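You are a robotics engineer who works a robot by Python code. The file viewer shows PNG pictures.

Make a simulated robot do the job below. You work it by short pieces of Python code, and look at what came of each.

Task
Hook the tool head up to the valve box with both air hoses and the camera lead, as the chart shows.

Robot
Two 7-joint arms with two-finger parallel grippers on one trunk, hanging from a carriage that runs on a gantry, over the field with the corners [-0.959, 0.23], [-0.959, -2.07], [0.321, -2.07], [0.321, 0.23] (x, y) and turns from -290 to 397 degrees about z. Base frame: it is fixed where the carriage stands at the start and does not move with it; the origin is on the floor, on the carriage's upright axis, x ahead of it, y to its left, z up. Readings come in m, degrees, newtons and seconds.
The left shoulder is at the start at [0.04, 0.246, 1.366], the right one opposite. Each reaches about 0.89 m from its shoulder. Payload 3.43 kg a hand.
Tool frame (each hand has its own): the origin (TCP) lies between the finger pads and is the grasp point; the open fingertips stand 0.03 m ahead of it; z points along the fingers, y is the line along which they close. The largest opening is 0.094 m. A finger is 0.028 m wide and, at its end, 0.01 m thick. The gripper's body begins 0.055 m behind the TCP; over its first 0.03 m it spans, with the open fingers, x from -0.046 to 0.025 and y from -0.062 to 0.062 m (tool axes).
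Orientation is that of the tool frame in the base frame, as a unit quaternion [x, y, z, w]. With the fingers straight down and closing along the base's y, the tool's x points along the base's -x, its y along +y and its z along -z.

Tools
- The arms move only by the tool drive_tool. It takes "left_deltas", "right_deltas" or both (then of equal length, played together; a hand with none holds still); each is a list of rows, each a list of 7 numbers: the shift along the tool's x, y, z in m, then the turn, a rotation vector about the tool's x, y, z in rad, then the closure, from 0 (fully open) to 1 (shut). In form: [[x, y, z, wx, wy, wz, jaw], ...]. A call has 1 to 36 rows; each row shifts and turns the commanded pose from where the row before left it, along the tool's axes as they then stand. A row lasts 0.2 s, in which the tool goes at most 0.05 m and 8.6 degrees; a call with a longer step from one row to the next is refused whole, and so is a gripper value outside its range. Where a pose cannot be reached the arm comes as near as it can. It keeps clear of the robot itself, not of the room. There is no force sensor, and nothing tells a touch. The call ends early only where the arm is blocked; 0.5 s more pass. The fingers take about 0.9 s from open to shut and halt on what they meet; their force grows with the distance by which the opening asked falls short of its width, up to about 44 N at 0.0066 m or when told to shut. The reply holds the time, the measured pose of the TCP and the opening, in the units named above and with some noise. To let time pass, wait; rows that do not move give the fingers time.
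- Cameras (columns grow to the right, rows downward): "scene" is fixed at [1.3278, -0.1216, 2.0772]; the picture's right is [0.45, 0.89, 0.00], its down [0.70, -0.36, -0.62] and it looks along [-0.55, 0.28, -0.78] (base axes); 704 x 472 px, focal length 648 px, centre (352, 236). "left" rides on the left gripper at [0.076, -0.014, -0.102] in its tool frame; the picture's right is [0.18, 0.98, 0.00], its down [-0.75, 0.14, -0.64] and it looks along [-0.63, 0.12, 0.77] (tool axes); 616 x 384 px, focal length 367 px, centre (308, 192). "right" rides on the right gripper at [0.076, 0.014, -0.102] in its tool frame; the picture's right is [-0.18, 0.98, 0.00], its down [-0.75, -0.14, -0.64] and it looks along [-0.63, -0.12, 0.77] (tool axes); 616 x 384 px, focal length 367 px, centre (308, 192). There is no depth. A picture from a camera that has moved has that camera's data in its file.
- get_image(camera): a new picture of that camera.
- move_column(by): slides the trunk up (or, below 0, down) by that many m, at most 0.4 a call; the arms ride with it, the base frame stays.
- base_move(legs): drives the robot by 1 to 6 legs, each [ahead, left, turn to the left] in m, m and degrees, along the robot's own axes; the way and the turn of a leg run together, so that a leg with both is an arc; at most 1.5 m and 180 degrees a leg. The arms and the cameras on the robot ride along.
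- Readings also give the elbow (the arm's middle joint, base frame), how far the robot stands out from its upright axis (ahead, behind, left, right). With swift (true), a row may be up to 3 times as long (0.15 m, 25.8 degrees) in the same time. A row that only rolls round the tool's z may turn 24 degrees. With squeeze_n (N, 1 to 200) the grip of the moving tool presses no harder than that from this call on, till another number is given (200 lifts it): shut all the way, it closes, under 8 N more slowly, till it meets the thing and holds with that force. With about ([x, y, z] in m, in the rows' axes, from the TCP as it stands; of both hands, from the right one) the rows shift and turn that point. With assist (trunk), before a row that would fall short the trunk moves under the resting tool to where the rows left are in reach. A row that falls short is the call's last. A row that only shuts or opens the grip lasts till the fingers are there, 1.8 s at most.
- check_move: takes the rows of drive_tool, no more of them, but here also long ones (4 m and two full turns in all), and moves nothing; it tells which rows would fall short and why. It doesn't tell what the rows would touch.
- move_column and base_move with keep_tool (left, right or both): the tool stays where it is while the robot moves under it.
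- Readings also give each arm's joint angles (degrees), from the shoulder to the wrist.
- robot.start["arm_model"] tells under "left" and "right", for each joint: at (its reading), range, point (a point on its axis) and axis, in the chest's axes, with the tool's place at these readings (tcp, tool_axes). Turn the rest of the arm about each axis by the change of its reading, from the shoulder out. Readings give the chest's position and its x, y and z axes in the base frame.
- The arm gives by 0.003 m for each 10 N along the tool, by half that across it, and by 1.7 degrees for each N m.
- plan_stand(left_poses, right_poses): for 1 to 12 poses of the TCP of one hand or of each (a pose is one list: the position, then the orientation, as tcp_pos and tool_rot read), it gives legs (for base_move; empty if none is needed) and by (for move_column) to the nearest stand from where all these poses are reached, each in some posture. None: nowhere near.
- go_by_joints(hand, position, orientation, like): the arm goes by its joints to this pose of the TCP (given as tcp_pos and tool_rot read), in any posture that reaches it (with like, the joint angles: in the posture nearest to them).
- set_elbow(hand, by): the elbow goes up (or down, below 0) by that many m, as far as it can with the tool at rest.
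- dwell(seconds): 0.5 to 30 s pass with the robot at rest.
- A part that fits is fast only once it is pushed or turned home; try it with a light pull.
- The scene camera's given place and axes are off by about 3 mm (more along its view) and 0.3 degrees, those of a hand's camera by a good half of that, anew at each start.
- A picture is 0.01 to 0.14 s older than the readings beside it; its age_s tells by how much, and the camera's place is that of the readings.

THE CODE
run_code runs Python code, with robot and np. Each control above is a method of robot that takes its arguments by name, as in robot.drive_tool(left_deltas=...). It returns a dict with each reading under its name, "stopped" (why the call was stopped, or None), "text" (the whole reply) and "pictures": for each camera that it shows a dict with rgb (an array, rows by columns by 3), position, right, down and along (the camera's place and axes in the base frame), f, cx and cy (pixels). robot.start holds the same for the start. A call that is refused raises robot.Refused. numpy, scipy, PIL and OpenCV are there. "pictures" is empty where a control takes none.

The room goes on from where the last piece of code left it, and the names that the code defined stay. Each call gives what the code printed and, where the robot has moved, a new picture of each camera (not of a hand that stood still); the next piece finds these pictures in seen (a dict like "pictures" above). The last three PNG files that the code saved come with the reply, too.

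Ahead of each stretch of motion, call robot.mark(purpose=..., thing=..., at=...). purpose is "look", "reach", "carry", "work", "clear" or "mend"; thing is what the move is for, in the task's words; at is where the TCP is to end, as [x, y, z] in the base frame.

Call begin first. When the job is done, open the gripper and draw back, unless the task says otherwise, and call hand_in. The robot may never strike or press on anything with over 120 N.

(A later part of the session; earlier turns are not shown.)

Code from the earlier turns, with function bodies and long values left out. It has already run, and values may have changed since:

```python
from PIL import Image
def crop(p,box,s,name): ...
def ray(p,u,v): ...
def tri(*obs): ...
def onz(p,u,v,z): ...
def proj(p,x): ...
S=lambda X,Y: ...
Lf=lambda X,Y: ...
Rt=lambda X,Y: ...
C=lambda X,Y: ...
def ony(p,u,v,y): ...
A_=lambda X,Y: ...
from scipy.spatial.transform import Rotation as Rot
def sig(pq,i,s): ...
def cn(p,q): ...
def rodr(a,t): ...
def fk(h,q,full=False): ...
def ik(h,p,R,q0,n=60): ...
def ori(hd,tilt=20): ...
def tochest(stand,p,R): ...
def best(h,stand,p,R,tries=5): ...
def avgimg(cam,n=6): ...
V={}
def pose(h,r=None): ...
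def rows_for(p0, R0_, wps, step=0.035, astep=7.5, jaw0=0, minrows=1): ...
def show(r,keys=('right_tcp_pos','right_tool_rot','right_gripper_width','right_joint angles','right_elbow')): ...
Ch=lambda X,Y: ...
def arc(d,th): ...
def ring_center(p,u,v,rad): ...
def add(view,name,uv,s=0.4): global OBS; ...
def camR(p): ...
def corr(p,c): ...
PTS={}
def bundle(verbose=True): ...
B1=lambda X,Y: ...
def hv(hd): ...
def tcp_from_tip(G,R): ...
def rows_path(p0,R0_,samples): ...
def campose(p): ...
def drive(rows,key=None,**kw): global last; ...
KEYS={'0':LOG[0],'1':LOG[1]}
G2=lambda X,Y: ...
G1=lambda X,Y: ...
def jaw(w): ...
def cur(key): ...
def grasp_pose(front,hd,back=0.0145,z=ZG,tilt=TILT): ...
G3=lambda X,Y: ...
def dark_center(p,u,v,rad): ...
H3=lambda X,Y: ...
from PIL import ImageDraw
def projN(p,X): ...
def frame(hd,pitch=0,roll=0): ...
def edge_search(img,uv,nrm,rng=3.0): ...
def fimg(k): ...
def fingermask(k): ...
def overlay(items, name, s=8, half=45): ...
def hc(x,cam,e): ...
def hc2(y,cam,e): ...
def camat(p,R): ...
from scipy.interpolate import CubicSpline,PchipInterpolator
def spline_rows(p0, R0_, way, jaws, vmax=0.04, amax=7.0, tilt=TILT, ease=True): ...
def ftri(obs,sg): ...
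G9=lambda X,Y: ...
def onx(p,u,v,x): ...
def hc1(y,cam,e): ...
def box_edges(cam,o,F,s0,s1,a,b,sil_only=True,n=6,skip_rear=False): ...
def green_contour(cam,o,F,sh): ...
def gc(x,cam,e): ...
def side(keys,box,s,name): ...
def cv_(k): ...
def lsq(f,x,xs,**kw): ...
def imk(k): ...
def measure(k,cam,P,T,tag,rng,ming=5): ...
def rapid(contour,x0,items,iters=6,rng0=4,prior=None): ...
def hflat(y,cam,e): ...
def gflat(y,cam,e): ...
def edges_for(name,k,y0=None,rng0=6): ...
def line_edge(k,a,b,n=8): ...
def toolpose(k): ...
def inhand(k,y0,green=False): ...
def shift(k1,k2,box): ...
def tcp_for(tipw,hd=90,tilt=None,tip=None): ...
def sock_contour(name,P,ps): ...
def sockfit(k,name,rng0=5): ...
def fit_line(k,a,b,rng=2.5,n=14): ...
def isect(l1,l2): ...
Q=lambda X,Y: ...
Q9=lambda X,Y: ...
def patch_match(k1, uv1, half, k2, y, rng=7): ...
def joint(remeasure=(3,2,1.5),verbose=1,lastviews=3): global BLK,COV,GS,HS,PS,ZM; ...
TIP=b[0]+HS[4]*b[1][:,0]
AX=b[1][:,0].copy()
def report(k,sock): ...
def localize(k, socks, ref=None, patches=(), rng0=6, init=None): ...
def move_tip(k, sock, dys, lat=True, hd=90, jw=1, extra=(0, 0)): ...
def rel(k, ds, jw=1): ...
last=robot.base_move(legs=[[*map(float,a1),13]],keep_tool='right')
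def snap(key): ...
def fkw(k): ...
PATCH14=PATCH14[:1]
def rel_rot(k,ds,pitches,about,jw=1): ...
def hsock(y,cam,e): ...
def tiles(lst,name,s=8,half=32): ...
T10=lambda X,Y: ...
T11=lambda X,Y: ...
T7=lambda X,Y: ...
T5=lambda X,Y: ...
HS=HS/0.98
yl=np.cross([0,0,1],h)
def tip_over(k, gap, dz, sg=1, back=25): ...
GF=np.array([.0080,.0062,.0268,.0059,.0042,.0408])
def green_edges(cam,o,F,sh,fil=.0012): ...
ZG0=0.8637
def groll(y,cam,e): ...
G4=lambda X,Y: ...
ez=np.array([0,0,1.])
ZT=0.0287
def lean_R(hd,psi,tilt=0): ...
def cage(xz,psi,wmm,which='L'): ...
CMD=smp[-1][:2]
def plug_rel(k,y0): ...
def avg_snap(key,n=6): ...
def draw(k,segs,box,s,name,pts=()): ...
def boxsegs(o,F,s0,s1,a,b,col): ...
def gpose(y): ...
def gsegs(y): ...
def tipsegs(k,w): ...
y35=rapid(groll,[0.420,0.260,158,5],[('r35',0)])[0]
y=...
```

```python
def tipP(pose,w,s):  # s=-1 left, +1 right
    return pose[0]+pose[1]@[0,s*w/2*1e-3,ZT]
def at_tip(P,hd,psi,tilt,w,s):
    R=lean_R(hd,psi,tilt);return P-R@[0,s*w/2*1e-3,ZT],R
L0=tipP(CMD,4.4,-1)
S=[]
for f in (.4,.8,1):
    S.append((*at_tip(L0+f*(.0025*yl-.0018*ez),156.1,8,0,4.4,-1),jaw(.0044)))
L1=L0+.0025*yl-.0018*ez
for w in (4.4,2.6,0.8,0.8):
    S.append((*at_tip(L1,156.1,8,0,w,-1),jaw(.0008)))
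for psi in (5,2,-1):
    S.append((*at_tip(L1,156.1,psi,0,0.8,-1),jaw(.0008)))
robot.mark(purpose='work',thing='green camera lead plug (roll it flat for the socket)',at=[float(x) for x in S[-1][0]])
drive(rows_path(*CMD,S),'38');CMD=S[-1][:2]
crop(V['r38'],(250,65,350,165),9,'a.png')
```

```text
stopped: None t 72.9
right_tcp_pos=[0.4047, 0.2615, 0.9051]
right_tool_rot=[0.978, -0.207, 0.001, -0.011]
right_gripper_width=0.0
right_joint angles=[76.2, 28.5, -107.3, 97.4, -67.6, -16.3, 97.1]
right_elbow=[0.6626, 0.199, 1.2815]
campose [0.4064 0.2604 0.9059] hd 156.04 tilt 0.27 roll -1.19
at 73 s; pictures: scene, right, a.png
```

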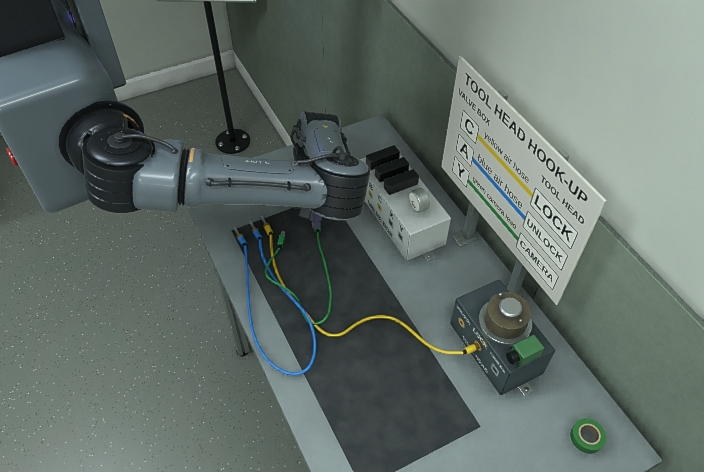

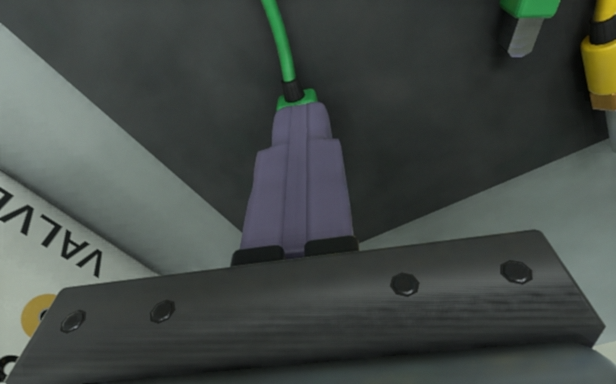

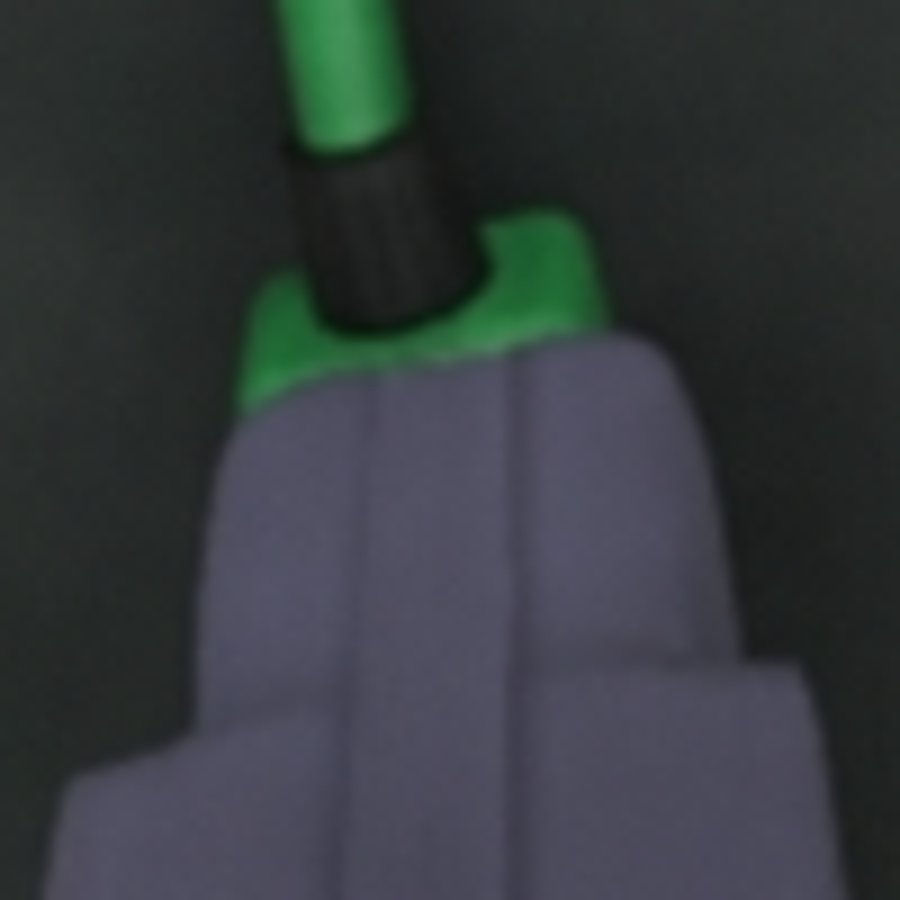

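```python
R1=tipP(CMD,0,1)+.0004*ez
S=[]
ws=np.linspace(0,14,9)[1:]
for i,w in enumerate(ws):
    wj=[3.6,3.6,7.2,7.2,10.8,10.8,14.4,14.4][i]
    S.append((*at_tip(R1,156.1,-2.5 if i>0 else -2,0,w,1),jaw(wj*1e-3)))
drive(rows_path(*CMD,S),'39');CMD=S[-1][:2]
crop(V['r39'],(240,65,350,175),8,'a.png')
```

```text
stopped: None t 74.8
right_tcp_pos=[0.4079, 0.2654, 0.9052]
right_tool_rot=[0.978, -0.206, 0.007, -0.02]
right_gripper_width=0.0144
right_joint angles=[76.5, 28.0, -107.5, 96.7, -68.1, -16.8, 97.0]
right_elbow=[0.6575, 0.1978, 1.2845]
campose [0.409  0.2667 0.9077] hd 156.17 tilt -0.36 roll -2.3
at 75 s; pictures: scene, right, a.png
```

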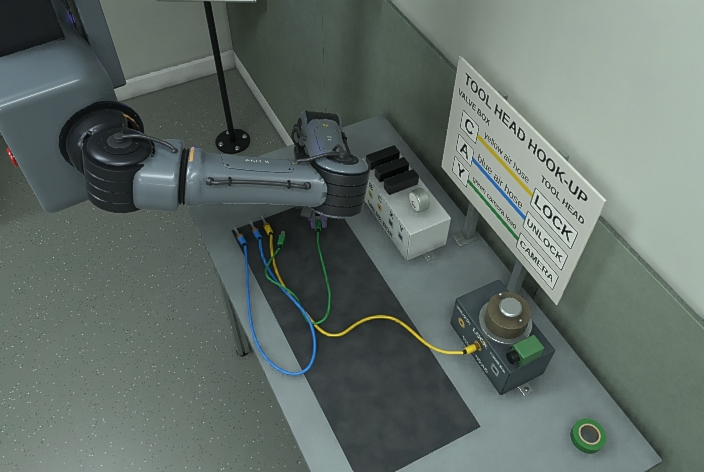

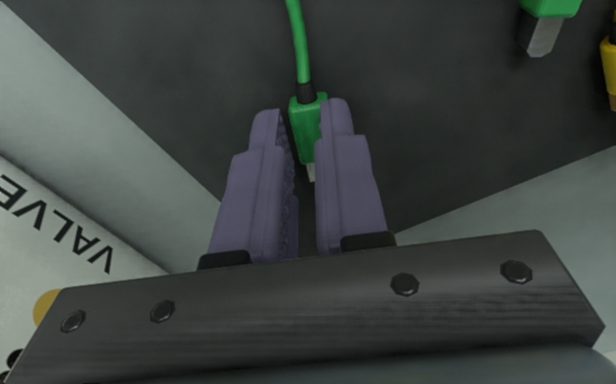

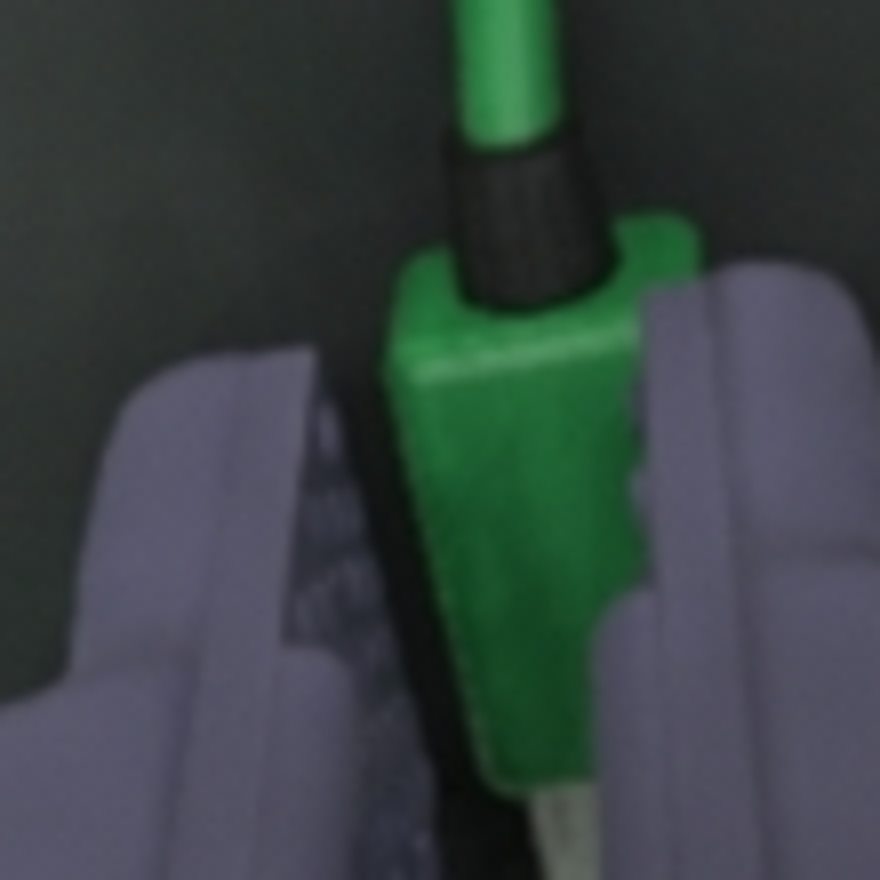

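```python
R2=tipP(CMD,14.4,1)-.0003*ez
S=[]
for psi in (1,6,11.5,16.5,20,22):
    S.append((*at_tip(R2,156.1,psi,0,14.4,1),jaw(.0144)))
print('left tip rel. right tip',((tipP(S[-1],14.4,-1)-R2)@yl)*1e3,(tipP(S[-1],14.4,-1)-R2)[2]*1e3)
for f in (0,.35,.7,1):
    w=14.4+5*f
    S.append((*at_tip(R2+f*.0053*yl,156.1,22,0,w,1),jaw(.0194 if f>0 else .0144)))
print('left tip rel. right tip',((tipP(S[-1],19.4,-1)-R2)@yl)*1e3,(tipP(S[-1],19.4,-1)-R2)[2]*1e3)
drive(rows_path(*CMD,S),'40');CMD=S[-1][:2]
crop(V['r40'],(240,65,350,175),8,'a.png')
```

```text
left tip rel. right tip -13.351447505761762 -5.394334945189039
left tip rel. right tip -12.687366778595633 -7.267367912268785
stopped: None t 77.1
right_tcp_pos=[0.4113, 0.2763, 0.8992]
right_tool_rot=[0.96, -0.203, -0.04, 0.186]
right_gripper_width=0.0199
right_joint angles=[74.5, 26.5, -105.3, 77.3, -69.2, 12.9, 79.9]
right_elbow=[0.6496, 0.2005, 1.2712]
campose [0.411  0.2765 0.9015] hd 156.14 tilt 0.21 roll 21.94
at 77 s; pictures: scene, right, a.png
```

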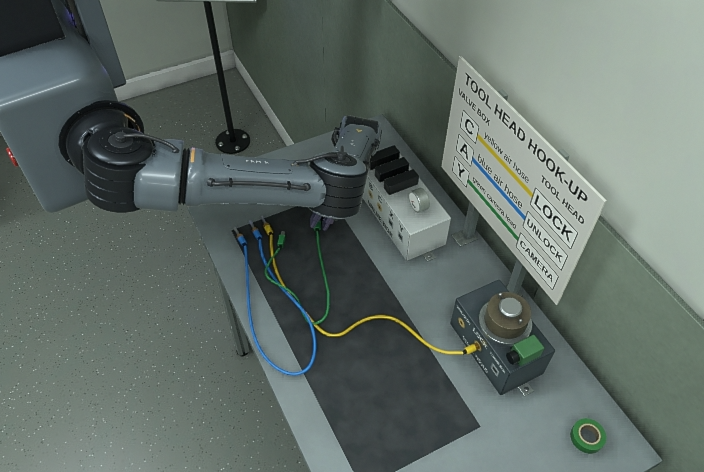

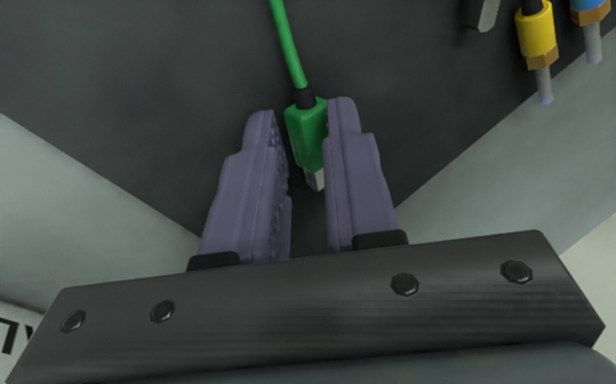

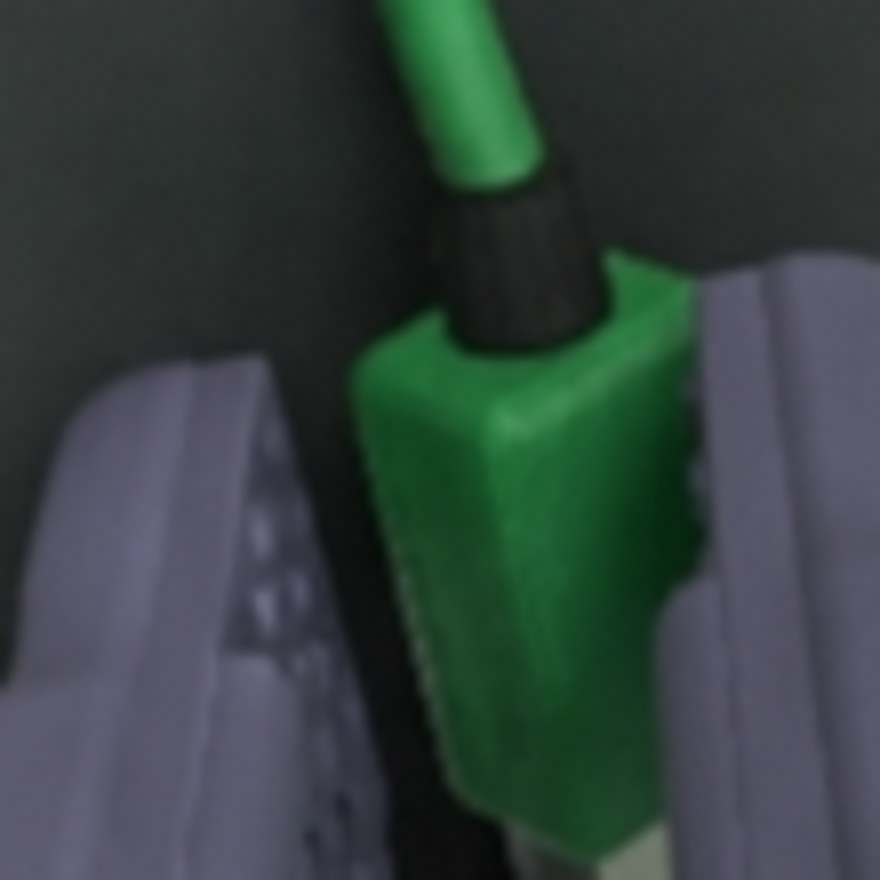

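```python
def tips_rel(k,y,w):
    o,F=gpose(y);p,R=toolpose(k)
    org=o+F@[0,-GF[0],-GF[1]]  # left-bottom rear corner
    h=hv(y[2]);l=np.cross(ez,h)
    for s,n in((-1,'L'),(1,'R')):
        for xx in (.0125,-.0125):
            q=p+R@[xx,s*(w/2),ZT]-org;print(n,'rear' if xx>0 else 'front',np.round([q@h*1e3,q@l*1e3,q[2]*1e3],1),end='; ')
    print()
for k,w in(('r39',.0144),('r40',.0199)):
    y,sd,M,e=rapid(groll,[0.420,0.259,157,3],[(k,0)]);print(y,sd,e,M[0][4].sum());tips_rel(k,y,w)
    draw(k,gsegs(y)+tipsegs(k,w),(240,65,360,205),7,k+'.png')
```

```text
[  0.4197   0.2585 157.874   19.8931] [0.0003 0.0003 0.3701 3.5886] 0.13296768509962847 9
L rear [ 0.1 -6.1 15.7]; L front [25.1 -6.9 15.5]; R rear [ 0.6  8.3 15.1]; R front [25.5  7.5 14.9]; 
[  0.4147   0.2597 156.5911 -14.0467] [0.0001 0.0001 0.1957 1.056 ] 0.2039600030150443 22
L rear [-2.3 -3.1  3.6]; L front [22.7 -3.3  3.7]; R rear [-2.2 15.4 11. ]; R front [22.8 15.2 11.1];
at 77 s; pictures: r39.png, r40.png
```

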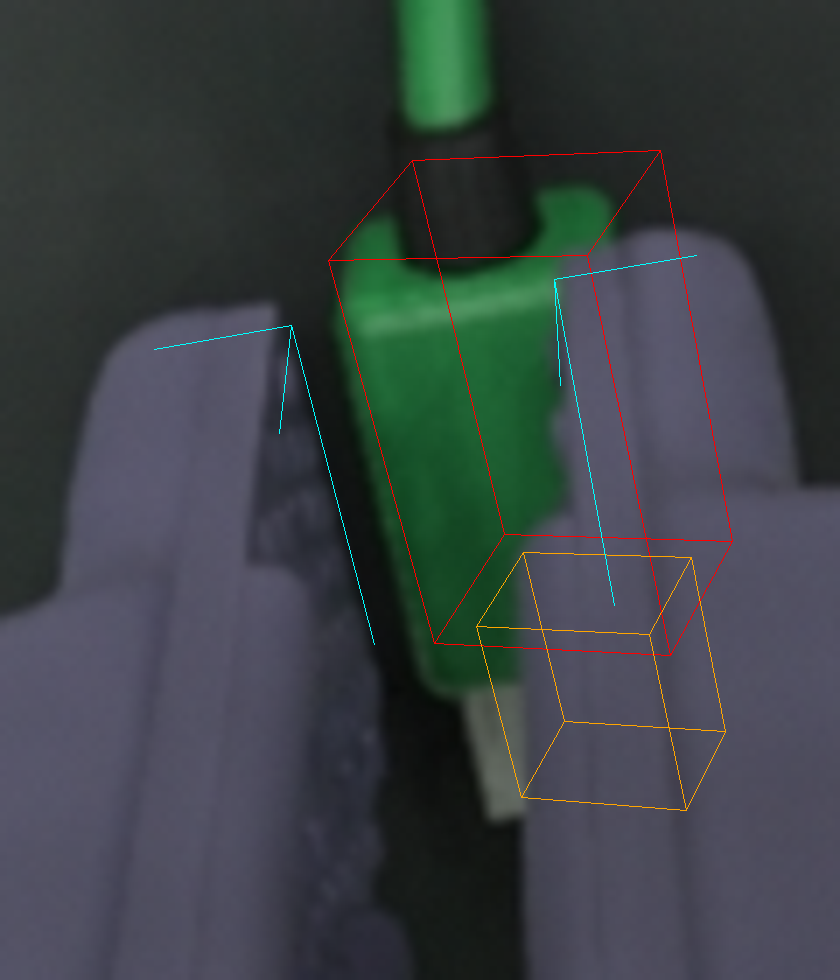

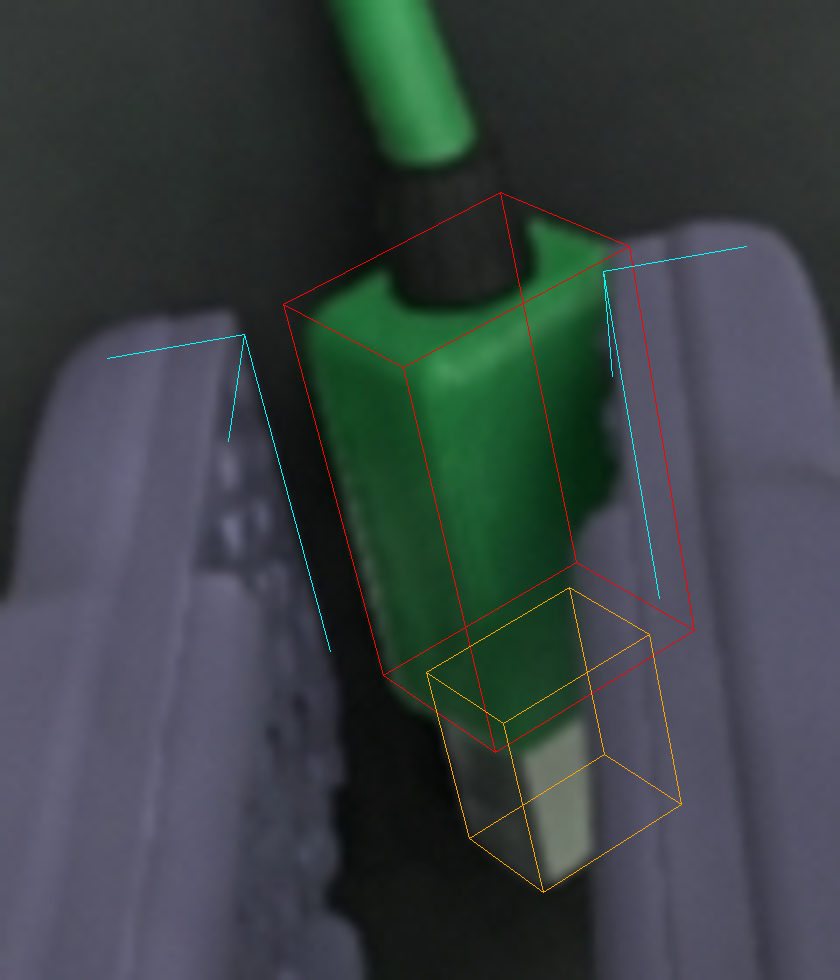

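```python
L2=tipP(CMD,19.9,-1)
S=[]
for f in (.3,.7,1):
    S.append((*at_tip(L2+f*(.0013*yl)+min(1,2*f)*.0006*ez,156.1,22,0,19.9+3.1*f,-1),jaw(.023)))
drive(rows_path(*CMD,S),'41');CMD=S[-1][:2]
crop(V['r41'],(240,65,360,205),7,'a.png')
```

```text
stopped: None t 78.0
right_tcp_pos=[0.411, 0.2719, 0.8982]
right_tool_rot=[0.96, -0.203, -0.04, 0.186]
right_gripper_width=0.0228
right_joint angles=[74.4, 26.6, -105.1, 77.8, -69.2, 12.6, 80.2]
right_elbow=[0.6498, 0.1989, 1.2732]
campose [0.4112 0.2737 0.8996] hd 156.07 tilt 0.05 roll 22.0
at 78 s; pictures: scene, right, a.png
```

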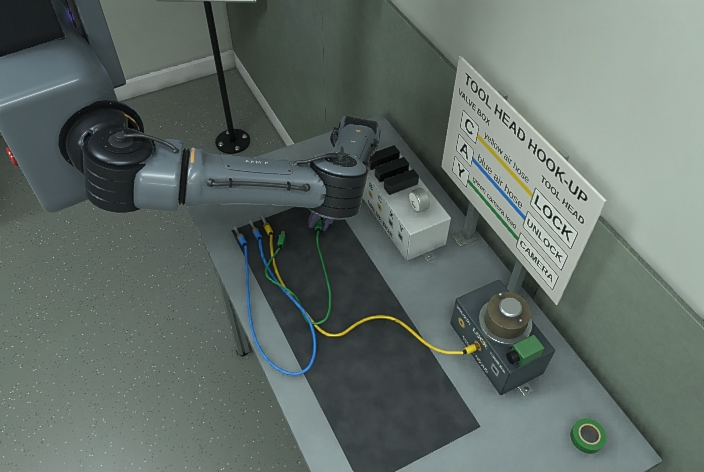

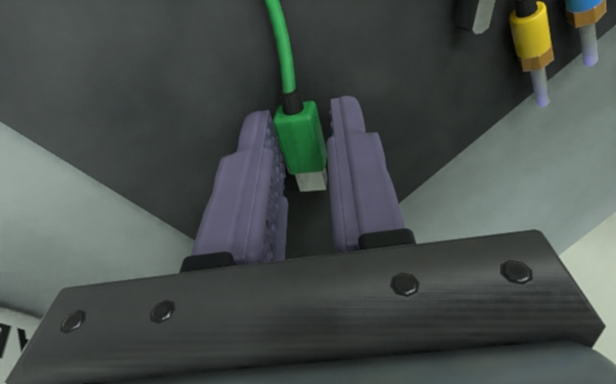

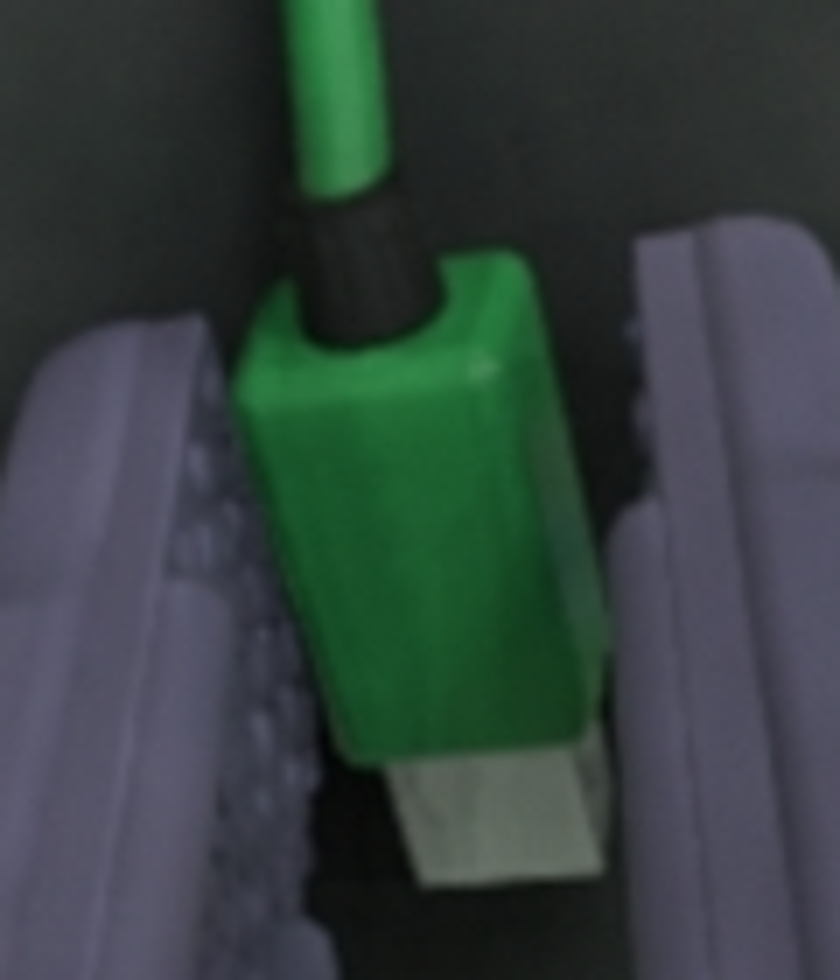

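```python
for r0 in (22,32,40):
    y,sd,M,e=rapid(groll,[0.4165,0.2605,157,r0],[('r41',0)]);print(y,sd,e,M[0][4].sum());tips_rel('r41',y,.0228)
draw('r41',gsegs(y)+tipsegs('r41',.0228),(240,65,360,205),7,'a.png')
print(CMD[0], tipP(CMD,23,-1))
```

```text
[  0.418    0.262  158.0494  31.2005] [0.0001 0.0001 0.1997 0.5883] 0.2224558030376281 34
L rear [-1.8 -4.1  5.1]; L front [23.2 -5.   5.1]; R rear [-1.1 17.  13.6]; R front [23.9 16.1 13.6]; 
[  0.418    0.2619 157.7814  30.8836] [0.0001 0.0001 0.1903 0.5898] 0.22320877992140611 37
L rear [-1.7 -4.1  5.1]; L front [23.3 -4.9  5.1]; R rear [-1.1 17.  13.6]; R front [23.9 16.2 13.6]; 
[  0.418    0.2619 157.7898  30.8787] [0.0001 0.0001 0.1908 0.5922] 0.22933317277709206 37
L rear [-1.7 -4.1  5.1]; L front [23.3 -4.9  5.1]; R rear [-1.1 17.  13.6]; R front [23.9 16.2 13.6]; 
[0.4093 0.2729 0.9005] [0.4093 0.2728 0.8695]
at 78 s; pictures: a.png
```

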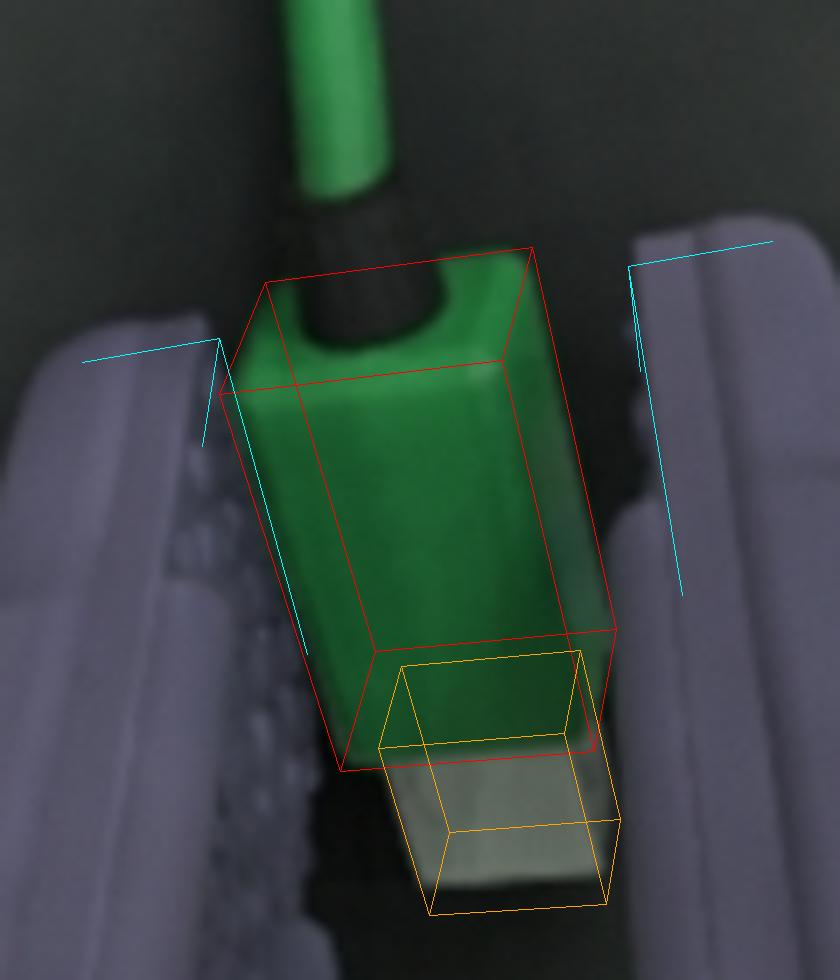

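```python
def at_corner(P,hd,psi,tilt,w,s):
    R=lean_R(hd,psi,tilt);return P-R@[.0125,s*w/2*1e-3,ZT],R
Pc=CMD[0]+CMD[1]@[.0125,-.0115,ZT]
S=[]
for f,g,w,wj in ((.12,.3,23,23),(.3,.6,23,19.4),(.5,.8,21.2,19.4),(.7,.9,19.4,19.4),(.88,.97,19.4,19.4),(1,1,19.4,19.4)):
    P=Pc+(.0015*g+.0022*f)*yl-(.0022*g+.0012*f)*ez-.0015*f*hv(156.1)
    S.append((*at_corner(P,156.1+1.4*f,22-18*f,7*f,w,-1),jaw(wj*1e-3)))
robot.mark(purpose='reach',thing='green camera lead plug',at=[float(x) for x in S[-1][0]])
drive(rows_path(*CMD,S),'42');CMD=S[-1][:2]
crop(V['r42'],(240,65,360,205),7,'a.png')
```

```text
stopped: None t 79.7
right_tcp_pos=[0.4104, 0.2589, 0.8964]
right_tool_rot=[0.978, -0.198, -0.067, 0.023]
right_gripper_width=0.0196
right_joint angles=[73.1, 34.8, -105.2, 98.0, -59.8, -12.8, 88.0]
right_elbow=[0.6959, 0.1818, 1.271]
campose [0.4098 0.2603 0.8972] hd 157.31 tilt 7.12 roll 4.25
at 80 s; pictures: scene, right, a.png
```

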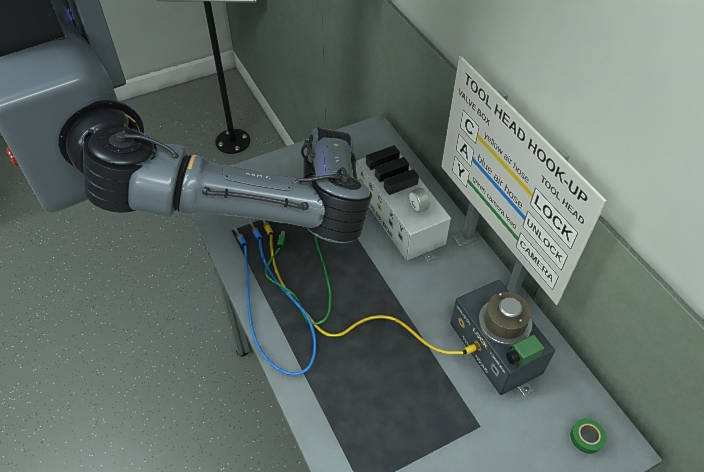

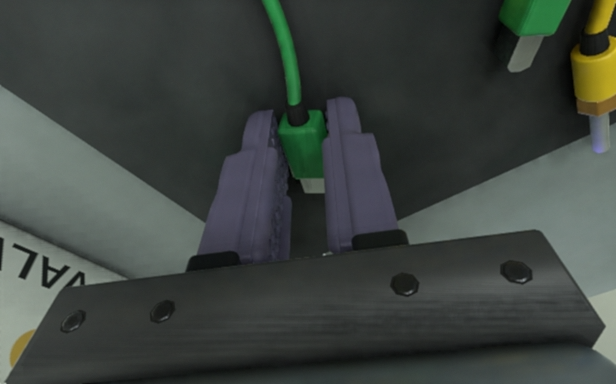

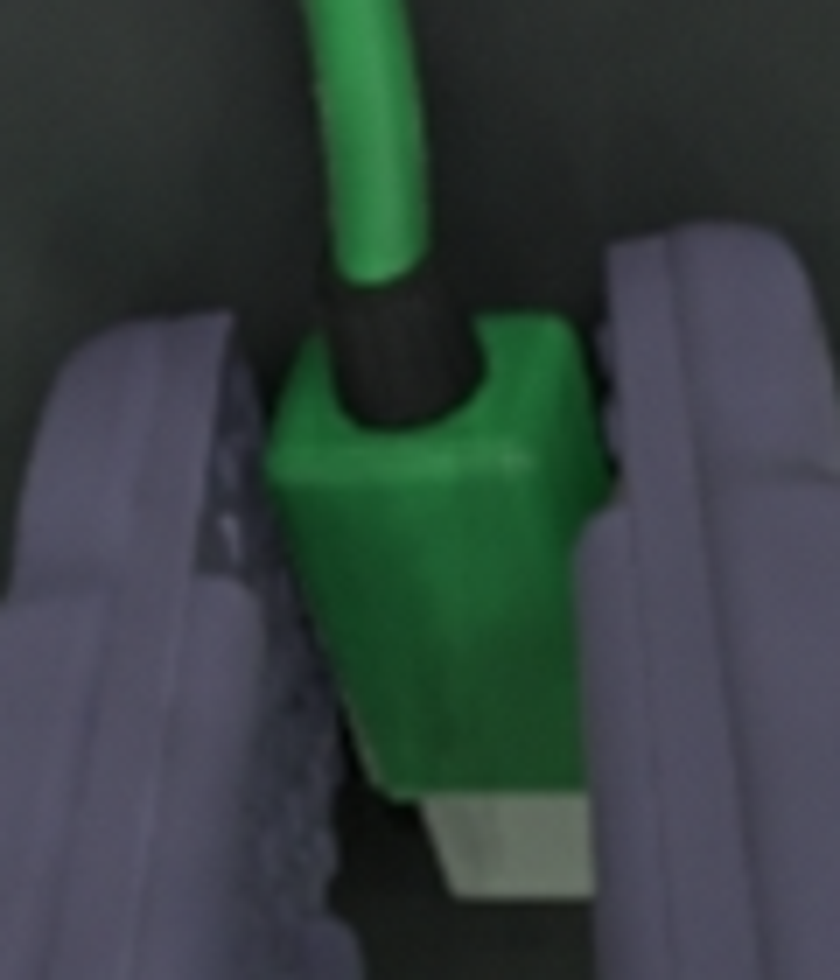

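```python
for r0 in (12,20,28):
    y,sd,M,e=rapid(groll,[0.4135,0.2595,158,r0],[('r42',0)]);print(y,sd,e,M[0][4].sum());tips_rel('r42',y,.0196)
draw('r42',gsegs(y)+tipsegs('r42',.0196),(240,65,360,205),7,'a.png')
```

```text
[  0.4142   0.2568 152.7476  13.4587] [0.0001 0.0001 0.2413 0.869 ] 0.2726958158958175 20
L rear [-2.7 -2.9  2.8]; L front [22.1 -1.2  5.9]; R rear [-4.2 16.6  4.2]; R front [20.5 18.3  7.3]; 
[  0.4146   0.2572 159.4823  20.7631] [0.0001 0.0001 0.2284 1.1524] 0.2533658687411901 20
L rear [-3.5 -3.1  2.8]; L front [21.3 -4.3  5.9]; R rear [-2.8 16.4  4.2]; R front [22.  15.3  7.3]; 
[  0.4141   0.2576 159.8467  19.6417] [0.0002 0.0002 0.3313 3.6034] 0.4664204632580956 15
L rear [-4.2 -2.7  2.8]; L front [20.6 -4.   5.9]; R rear [-3.3 16.8  4.2]; R front [21.5 15.5  7.3];
at 80 s; pictures: a.png
```

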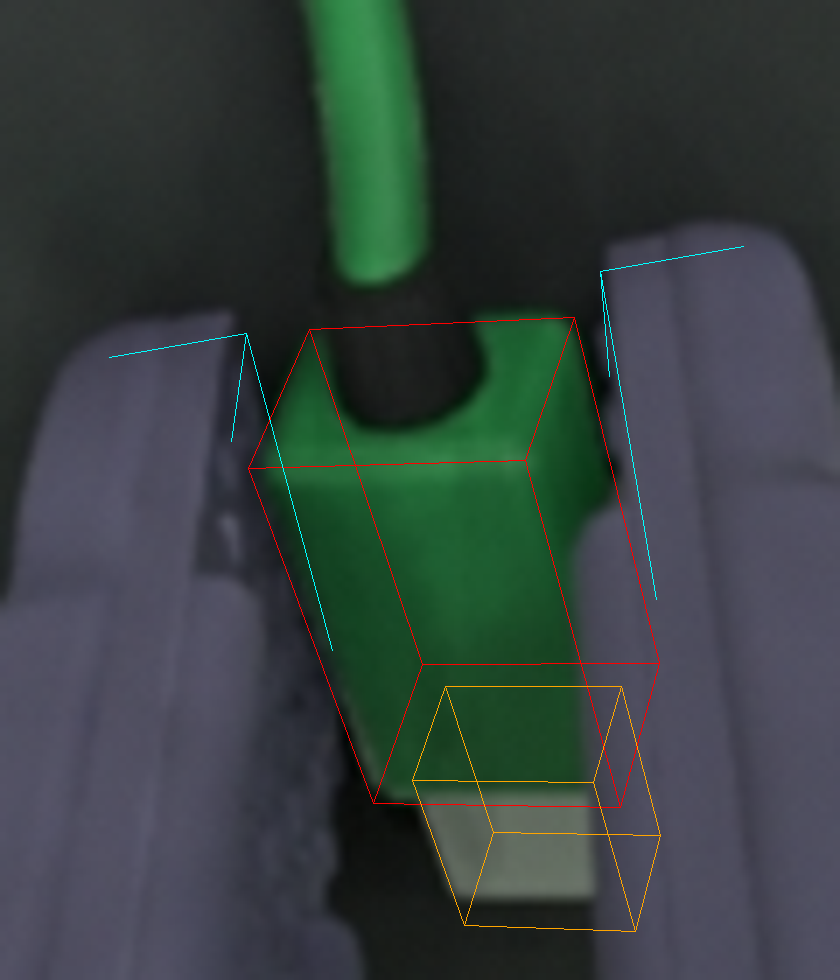

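```python
drive([[0,0,0,0,0,0,1.0]],'43')
crop(V['r43'],(240,65,360,205),7,'a.png')
```

```text
stopped: None t 80.5
right_tcp_pos=[0.4105, 0.259, 0.8964]
right_tool_rot=[0.978, -0.198, -0.067, 0.023]
right_gripper_width=0.0148
right_joint angles=[73.1, 34.8, -105.2, 98.0, -59.8, -12.8, 88.0]
right_elbow=[0.6959, 0.1818, 1.271]
campose [0.4099 0.2604 0.8972] hd 157.31 tilt 7.13 roll 4.27
at 81 s; pictures: scene, right, a.png
```

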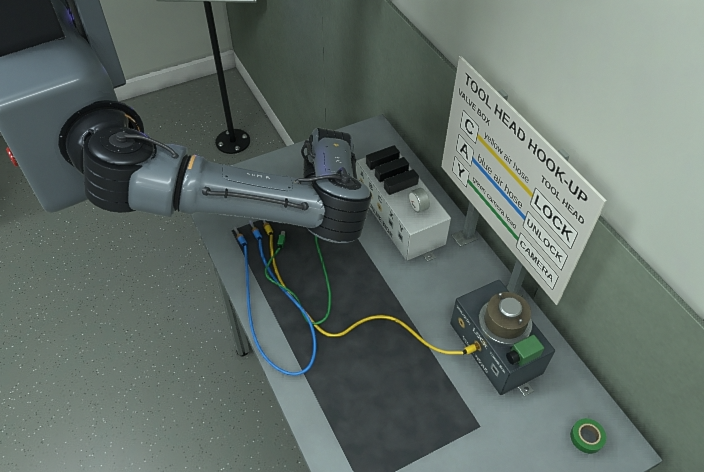

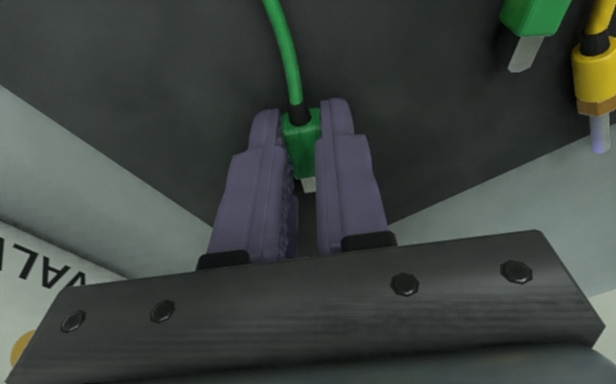

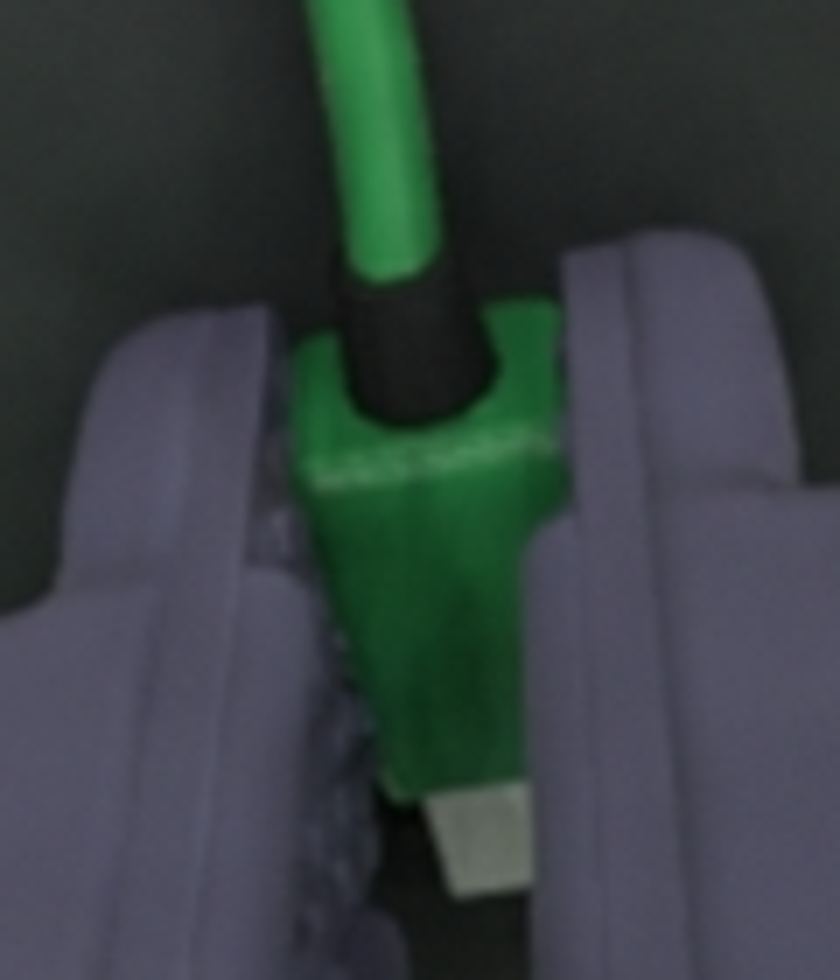

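```python
print(CMD[0],TIP,AX,PATCH14,HS)
for k in KEYS:
    if 'r'+k in V:
        p,R=cur(k);print(k,p.round(4),'hd',np.degrees(np.arctan2(-R[0,1],R[1,1])).round(1),'tilt',np.degrees(np.arcsin(-R[2,0])).round(1),KEYS[k].get('right_gripper_width'))
```

```text
[0.4095 0.2602 0.8968] [-0.0539  0.      0.0301] [-0.9937  0.      0.1107] [((np.float64(389.4), np.float64(179.8)), (16, 11), np.float64(0.4041511363700332))] [0.0071 0.0193 0.027  0.0032 0.0563 0.0079]
0 [0.3917 0.0017 1.2951] hd -0.0 tilt 0.0 0.0938
1 [0.3564 0.1883 1.2949] hd 82.3 tilt 0.1 0.0938
2 [0.4471 0.2257 0.9652] hd 158.5 tilt 17.9 0.0705
3 [0.4079 0.2401 0.8982] hd 156.9 tilt 17.9 0.0317
4 [0.409  0.2401 0.8967] hd 156.7 tilt 18.0 0.0117
5 [0.4345 0.1571 0.8962] hd 168.1 tilt 18.1 0.0117
6 [0.3921 0.1909 0.9325] hd 177.9 tilt 18.3 0.0317
7 [0.3709 0.1952 0.8957] hd -179.6 tilt 17.6 0.0288
8 [0.3714 0.1951 0.8966] hd -179.7 tilt 17.6 0.0134
9 [0.7738 0.31   0.972 ] hd 90.0 tilt 18.1 0.0002
10 [0.391  0.2049 0.9306] hd -180.0 tilt 7.9 0.0336
11 [0.3724 0.2038 0.8958] hd 179.9 tilt 8.3 0.0277
12 [0.3756 0.2042 0.8959] hd 179.5 tilt 6.4 0.0122
13 [0.3764 0.2083 0.9171] hd 179.5 tilt 6.5 0.0122
14 [0.8701 0.3349 0.9407] hd 89.7 tilt 6.3 0.0122
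15 [0.8719 0.3456 0.9406] hd 89.8 tilt 6.2 0.0122
16 [0.8714 0.3498 0.9413] hd 89.7 tilt 6.0 0.0122
17 [0.8708 0.336  0.9411] hd 90.2 tilt 6.3 0.0122
18 [0.8692 0.337  0.9414] hd 90.1 tilt 6.3 0.0122
19 [0.8709 0.3462 0.9414] hd 90.0 tilt 6.3 0.0122
20 [0.8712 0.3514 0.9404] hd 90.0 tilt 5.9 0.0122
21 [0.871  0.3528 0.9396] hd 90.0 tilt 6.1 0.0122
22 [0.8705 0.3591 0.9409] hd 90.1 tilt 6.0 0.0122
23 [0.8718 0.3669 0.9408] hd 90.2 tilt 5.8 0.0122
24 [0.8714 0.3679 0.9397] hd 90.1 tilt 5.6 0.0122
25 [0.8726 0.3717 0.9398] hd 90.2 tilt 5.5 0.0122
26 [0.8717 0.3752 0.9398] hd 90.2 tilt 5.5 0.0122
27 [0.8715 0.3774 0.9406] hd 90.1 tilt 5.6 0.0122
28 [0.8713 0.3772 0.9396] hd 90.3 tilt 6.1 0.0122
29 [0.8713 0.3773 0.9396] hd 90.3 tilt 6.1 0.0122
30 [0.8716 0.378  0.9406] hd 90.1 tilt 6.6 0.0122
31 [0.8675 0.3476 0.9727] hd 90.0 tilt 6.6 0.0604
32 [0.4097 0.2696 0.908 ] hd 156.1 tilt 0.1 0.0505
33 [0.4074 0.2671 0.914 ] hd 156.1 tilt 0.1 0.0505
34 [0.398  0.2436 0.9071] hd 156.1 tilt 0.2 0.0504
35 [0.3971 0.2425 0.905 ] hd 156.1 tilt 0.1 0.0502
36 [0.3965 0.2436 0.908 ] hd 156.2 tilt 0.0 0.0506
37 [0.4078 0.2658 0.9076] hd 156.2 tilt 0.3 0.0044
37b [0.4078 0.2658 0.9076] hd 156.2 tilt 0.3 0.0044
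37c [0.4078 0.2658 0.9076] hd 156.2 tilt 0.3 0.0044
38 [0.4064 0.2604 0.9059] hd 156.0 tilt 0.3 0.0
39 [0.409  0.2667 0.9077] hd 156.2 tilt -0.4 0.0144
40 [0.411  0.2765 0.9015] hd 156.1 tilt 0.2 0.0199
41 [0.4112 0.2737 0.8996] hd 156.1 tilt 0.1 0.0228
42 [0.4098 0.2603 0.8972] hd 157.3 tilt 7.1 0.0196
43 [0.4099 0.2604 0.8972] hd 157.3 tilt 7.1 0.0148
at 81 s; pictures: none, as the robot has not moved
```

```python
def gframe_tool(y):
    # y: ox,oy,oz,pitch,yaw,roll (tool frame)
    p=np.radians(y[3]);a=np.array([-np.cos(p),0,np.sin(p)]);l=np.array([0,1.,0]);F=np.c_[a,l,np.cross(a,l)]
    return np.array(y[:3]),F@Rot.from_euler('zx',[y[4],y[5]],degrees=True).as_matrix()
def ghand(y,cam,k):
    p,R=toolpose(k);o,F=gframe_tool(y);return green_edges(cam,p+R@o,R@F,GF)
ghand.xs=np.array([1e-3,1e-3,1e-3,1,1,1])
def ghsegs(y,k):
    p,R=toolpose(k);o,F=gframe_tool(y);o=p+R@o;F=R@F
    return boxsegs(o,F,0,GF[2],GF[0],GF[1],'red')+boxsegs(o,F,GF[2],GF[5],GF[3],GF[4],'orange')
y0=np.array([.009,0,.024,7,0,0])
yh,sd,M,e=rapid(ghand,y0,[('r43','r43')],prior=lambda y:np.array([(y[2]-.024)/.0012,(y[3]-7)/1.5,y[4]/.7,y[5]/2]));print(yh,sd,e,M[0][4].sum())
draw('r43',ghsegs(yh,'r43'),(240,65,360,205),7,'a.png')
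ims=[robot.get_image(camera='scene')['pictures']['scene']['rgb'].astype(float) for _ in range(8)]
crop(np.mean(ims,0).round().astype(np.uint8),(228,215,378,385),6.5,'b.png')
```

```text
[ 0.0089 -0.0001  0.0243  7.8573 -0.0671 -0.3926] [0.0005 0.0002 0.001  1.0472 0.2477 0.8212] 0.1638078641036224 18
at 81 s; pictures: a.png, b.png
```

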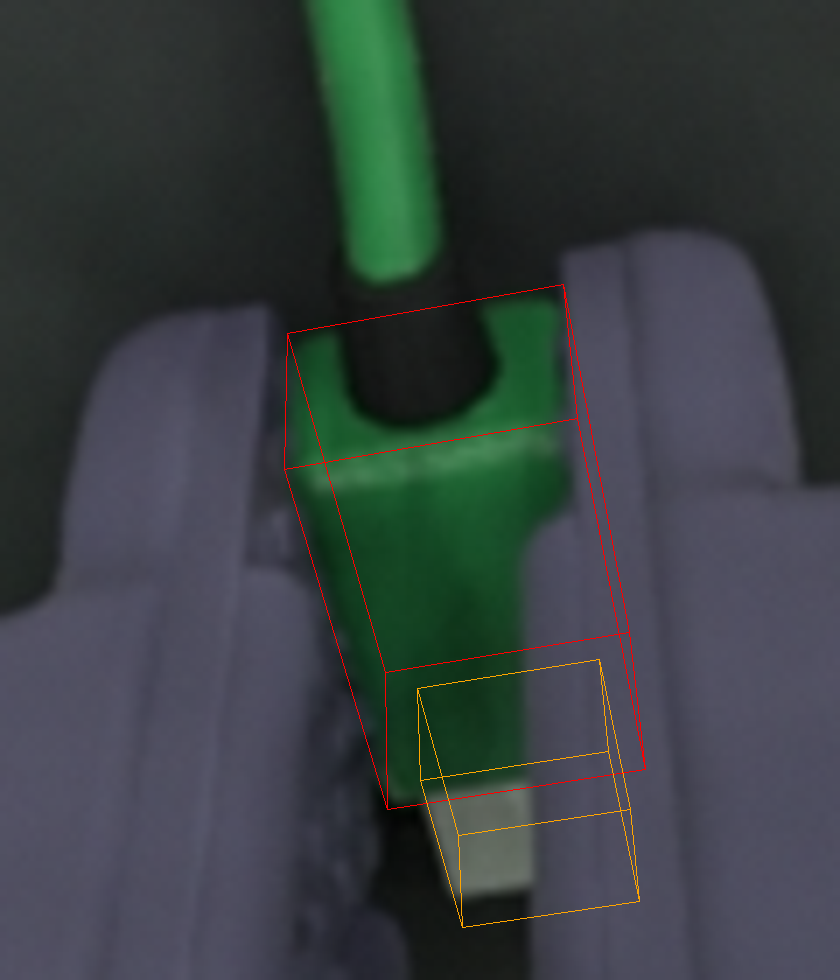

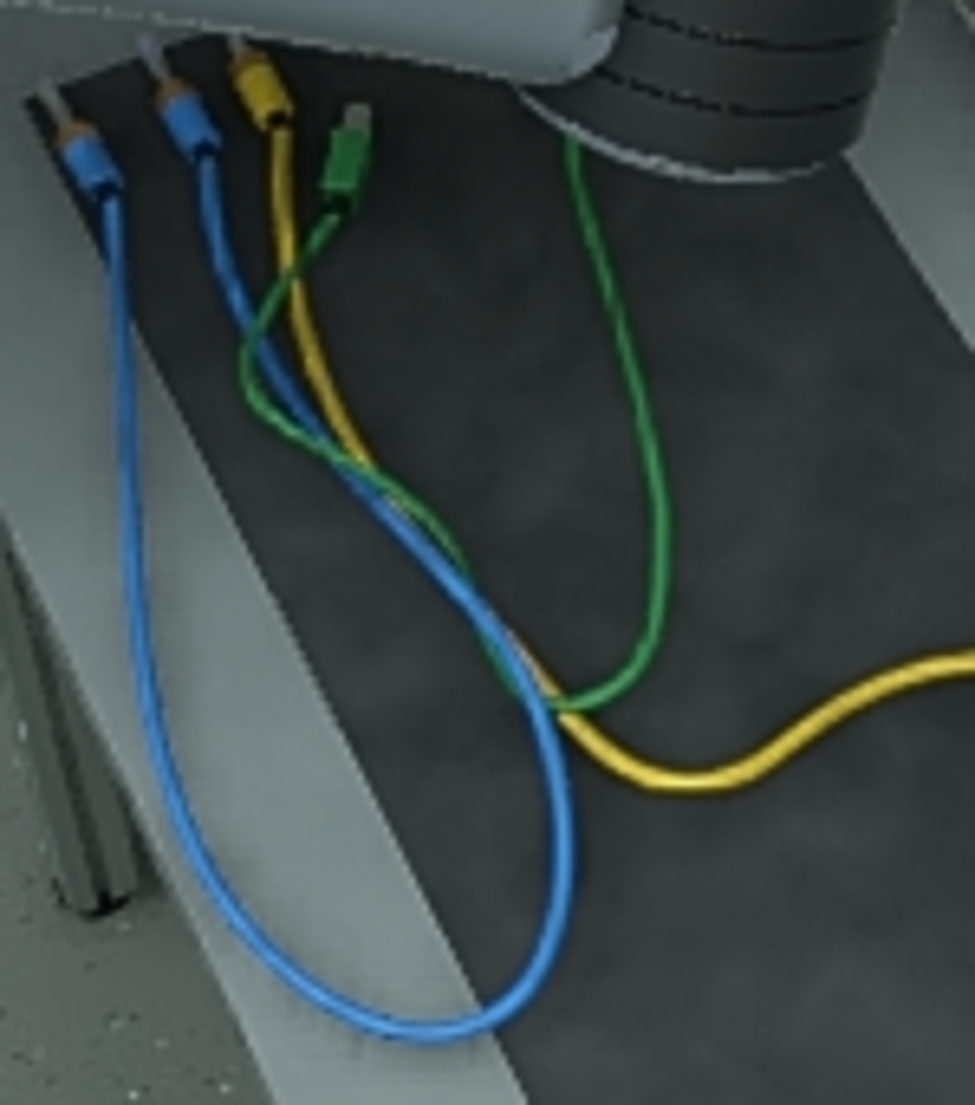

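```python
def spline6(pose0,a0,way,jaws,vmax=0.04,amax=7.0):
    # a0=(hd,tilt,psi) of the start; way: (x,y,z,hd,tilt,psi)
    W=np.array([[*pose0[0],*a0]]+[list(w) for w in way],float);J=np.array(jaws,float)
    d=np.maximum(np.linalg.norm(np.diff(W[:,:3],axis=0),axis=1)/vmax,np.linalg.norm(np.diff(W[:,3:],axis=0),axis=1)/amax);d=np.maximum(d,.7);T=np.r_[0,np.cumsum(d)]
    f=PchipInterpolator(T,np.c_[W,J]);n=int(np.ceil(T[-1]*1.18))
    while True:
        s=np.arange(1,n+1)/n;s=s-0.35*np.sin(2*np.pi*s)/(2*np.pi)
        Z=f(s*T[-1]);S=[(z[:3],lean_R(z[3],z[5],z[4]),float(np.clip(z[6],0,1))) for z in Z];rows=rows_path(*pose0,S);a=np.array(rows)
        if np.linalg.norm(a[:,:3],axis=1).max()<0.049 and np.degrees(np.linalg.norm(a[:,3:6],axis=1)).max()<8.4:return rows,S[-1][:2]
        n+=1
TIP_H,AX_H=TIP.copy(),AX.copy()
o_,F_=gframe_tool([.0089,0,.0243,7.4,0,0]);TIP=o_+GF[5]*F_[:,0];AX=F_[:,0].copy();print(TIP,AX)
pe,Re=tcp_for(PTS['CAM']+[0,-.013,-.001],90,7.4);print(pe)
rows,end=spline6(CMD,(157.5,7,4),[(0.414,0.259,0.928,156,7.2,1),(0.50,0.262,0.972,136,7.4,0),(0.70,0.278,0.985,104,7.4,0),(0.875,0.312,0.975,91,7.4,0),(pe[0]-.002,pe[1]-.015,pe[2]+.005,90,7.4,0),(*pe,90,7.4,0)],[1]*7)
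print(len(rows));print(robot.check_move(right_deltas=rows)['text'])
```

```text
[-0.0316  0.      0.0296] [-0.9917  0.      0.1288]
[0.9304 0.3558 0.941 ]
19
every row is in reach
at 81 s; pictures: scene
```

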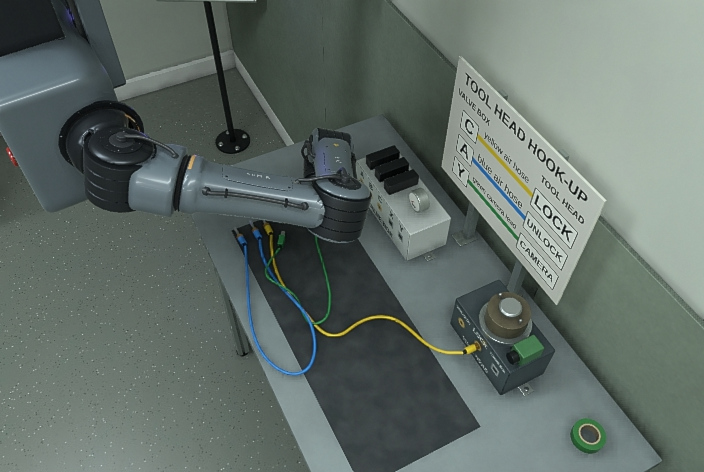

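```python
ims=[robot.get_image(camera='scene')['pictures']['scene']['rgb'].astype(float) for _ in range(8)]
V['sav']=dict(V['s43']);V['sav']['rgb']=np.mean(ims,0).round().astype(np.uint8)
S_=[]
for z,col in((.959,'yellow'),(.99,'red'),(1.01,'cyan')):
    S_+=[(np.array([.915,.404,z]),np.array([.945,.404,z]),col),(np.array([.945,.404,z]),np.array([.945,.47,z]),col),(np.array([.915,.404,z]),np.array([.915,.47,z]),col)]
draw('sav',S_,(480,315,560,400),11,'a.png')
crop(V['sav'],(480,315,560,400),11,'b.png')
```

```text
at 81 s; pictures: a.png, b.png
```

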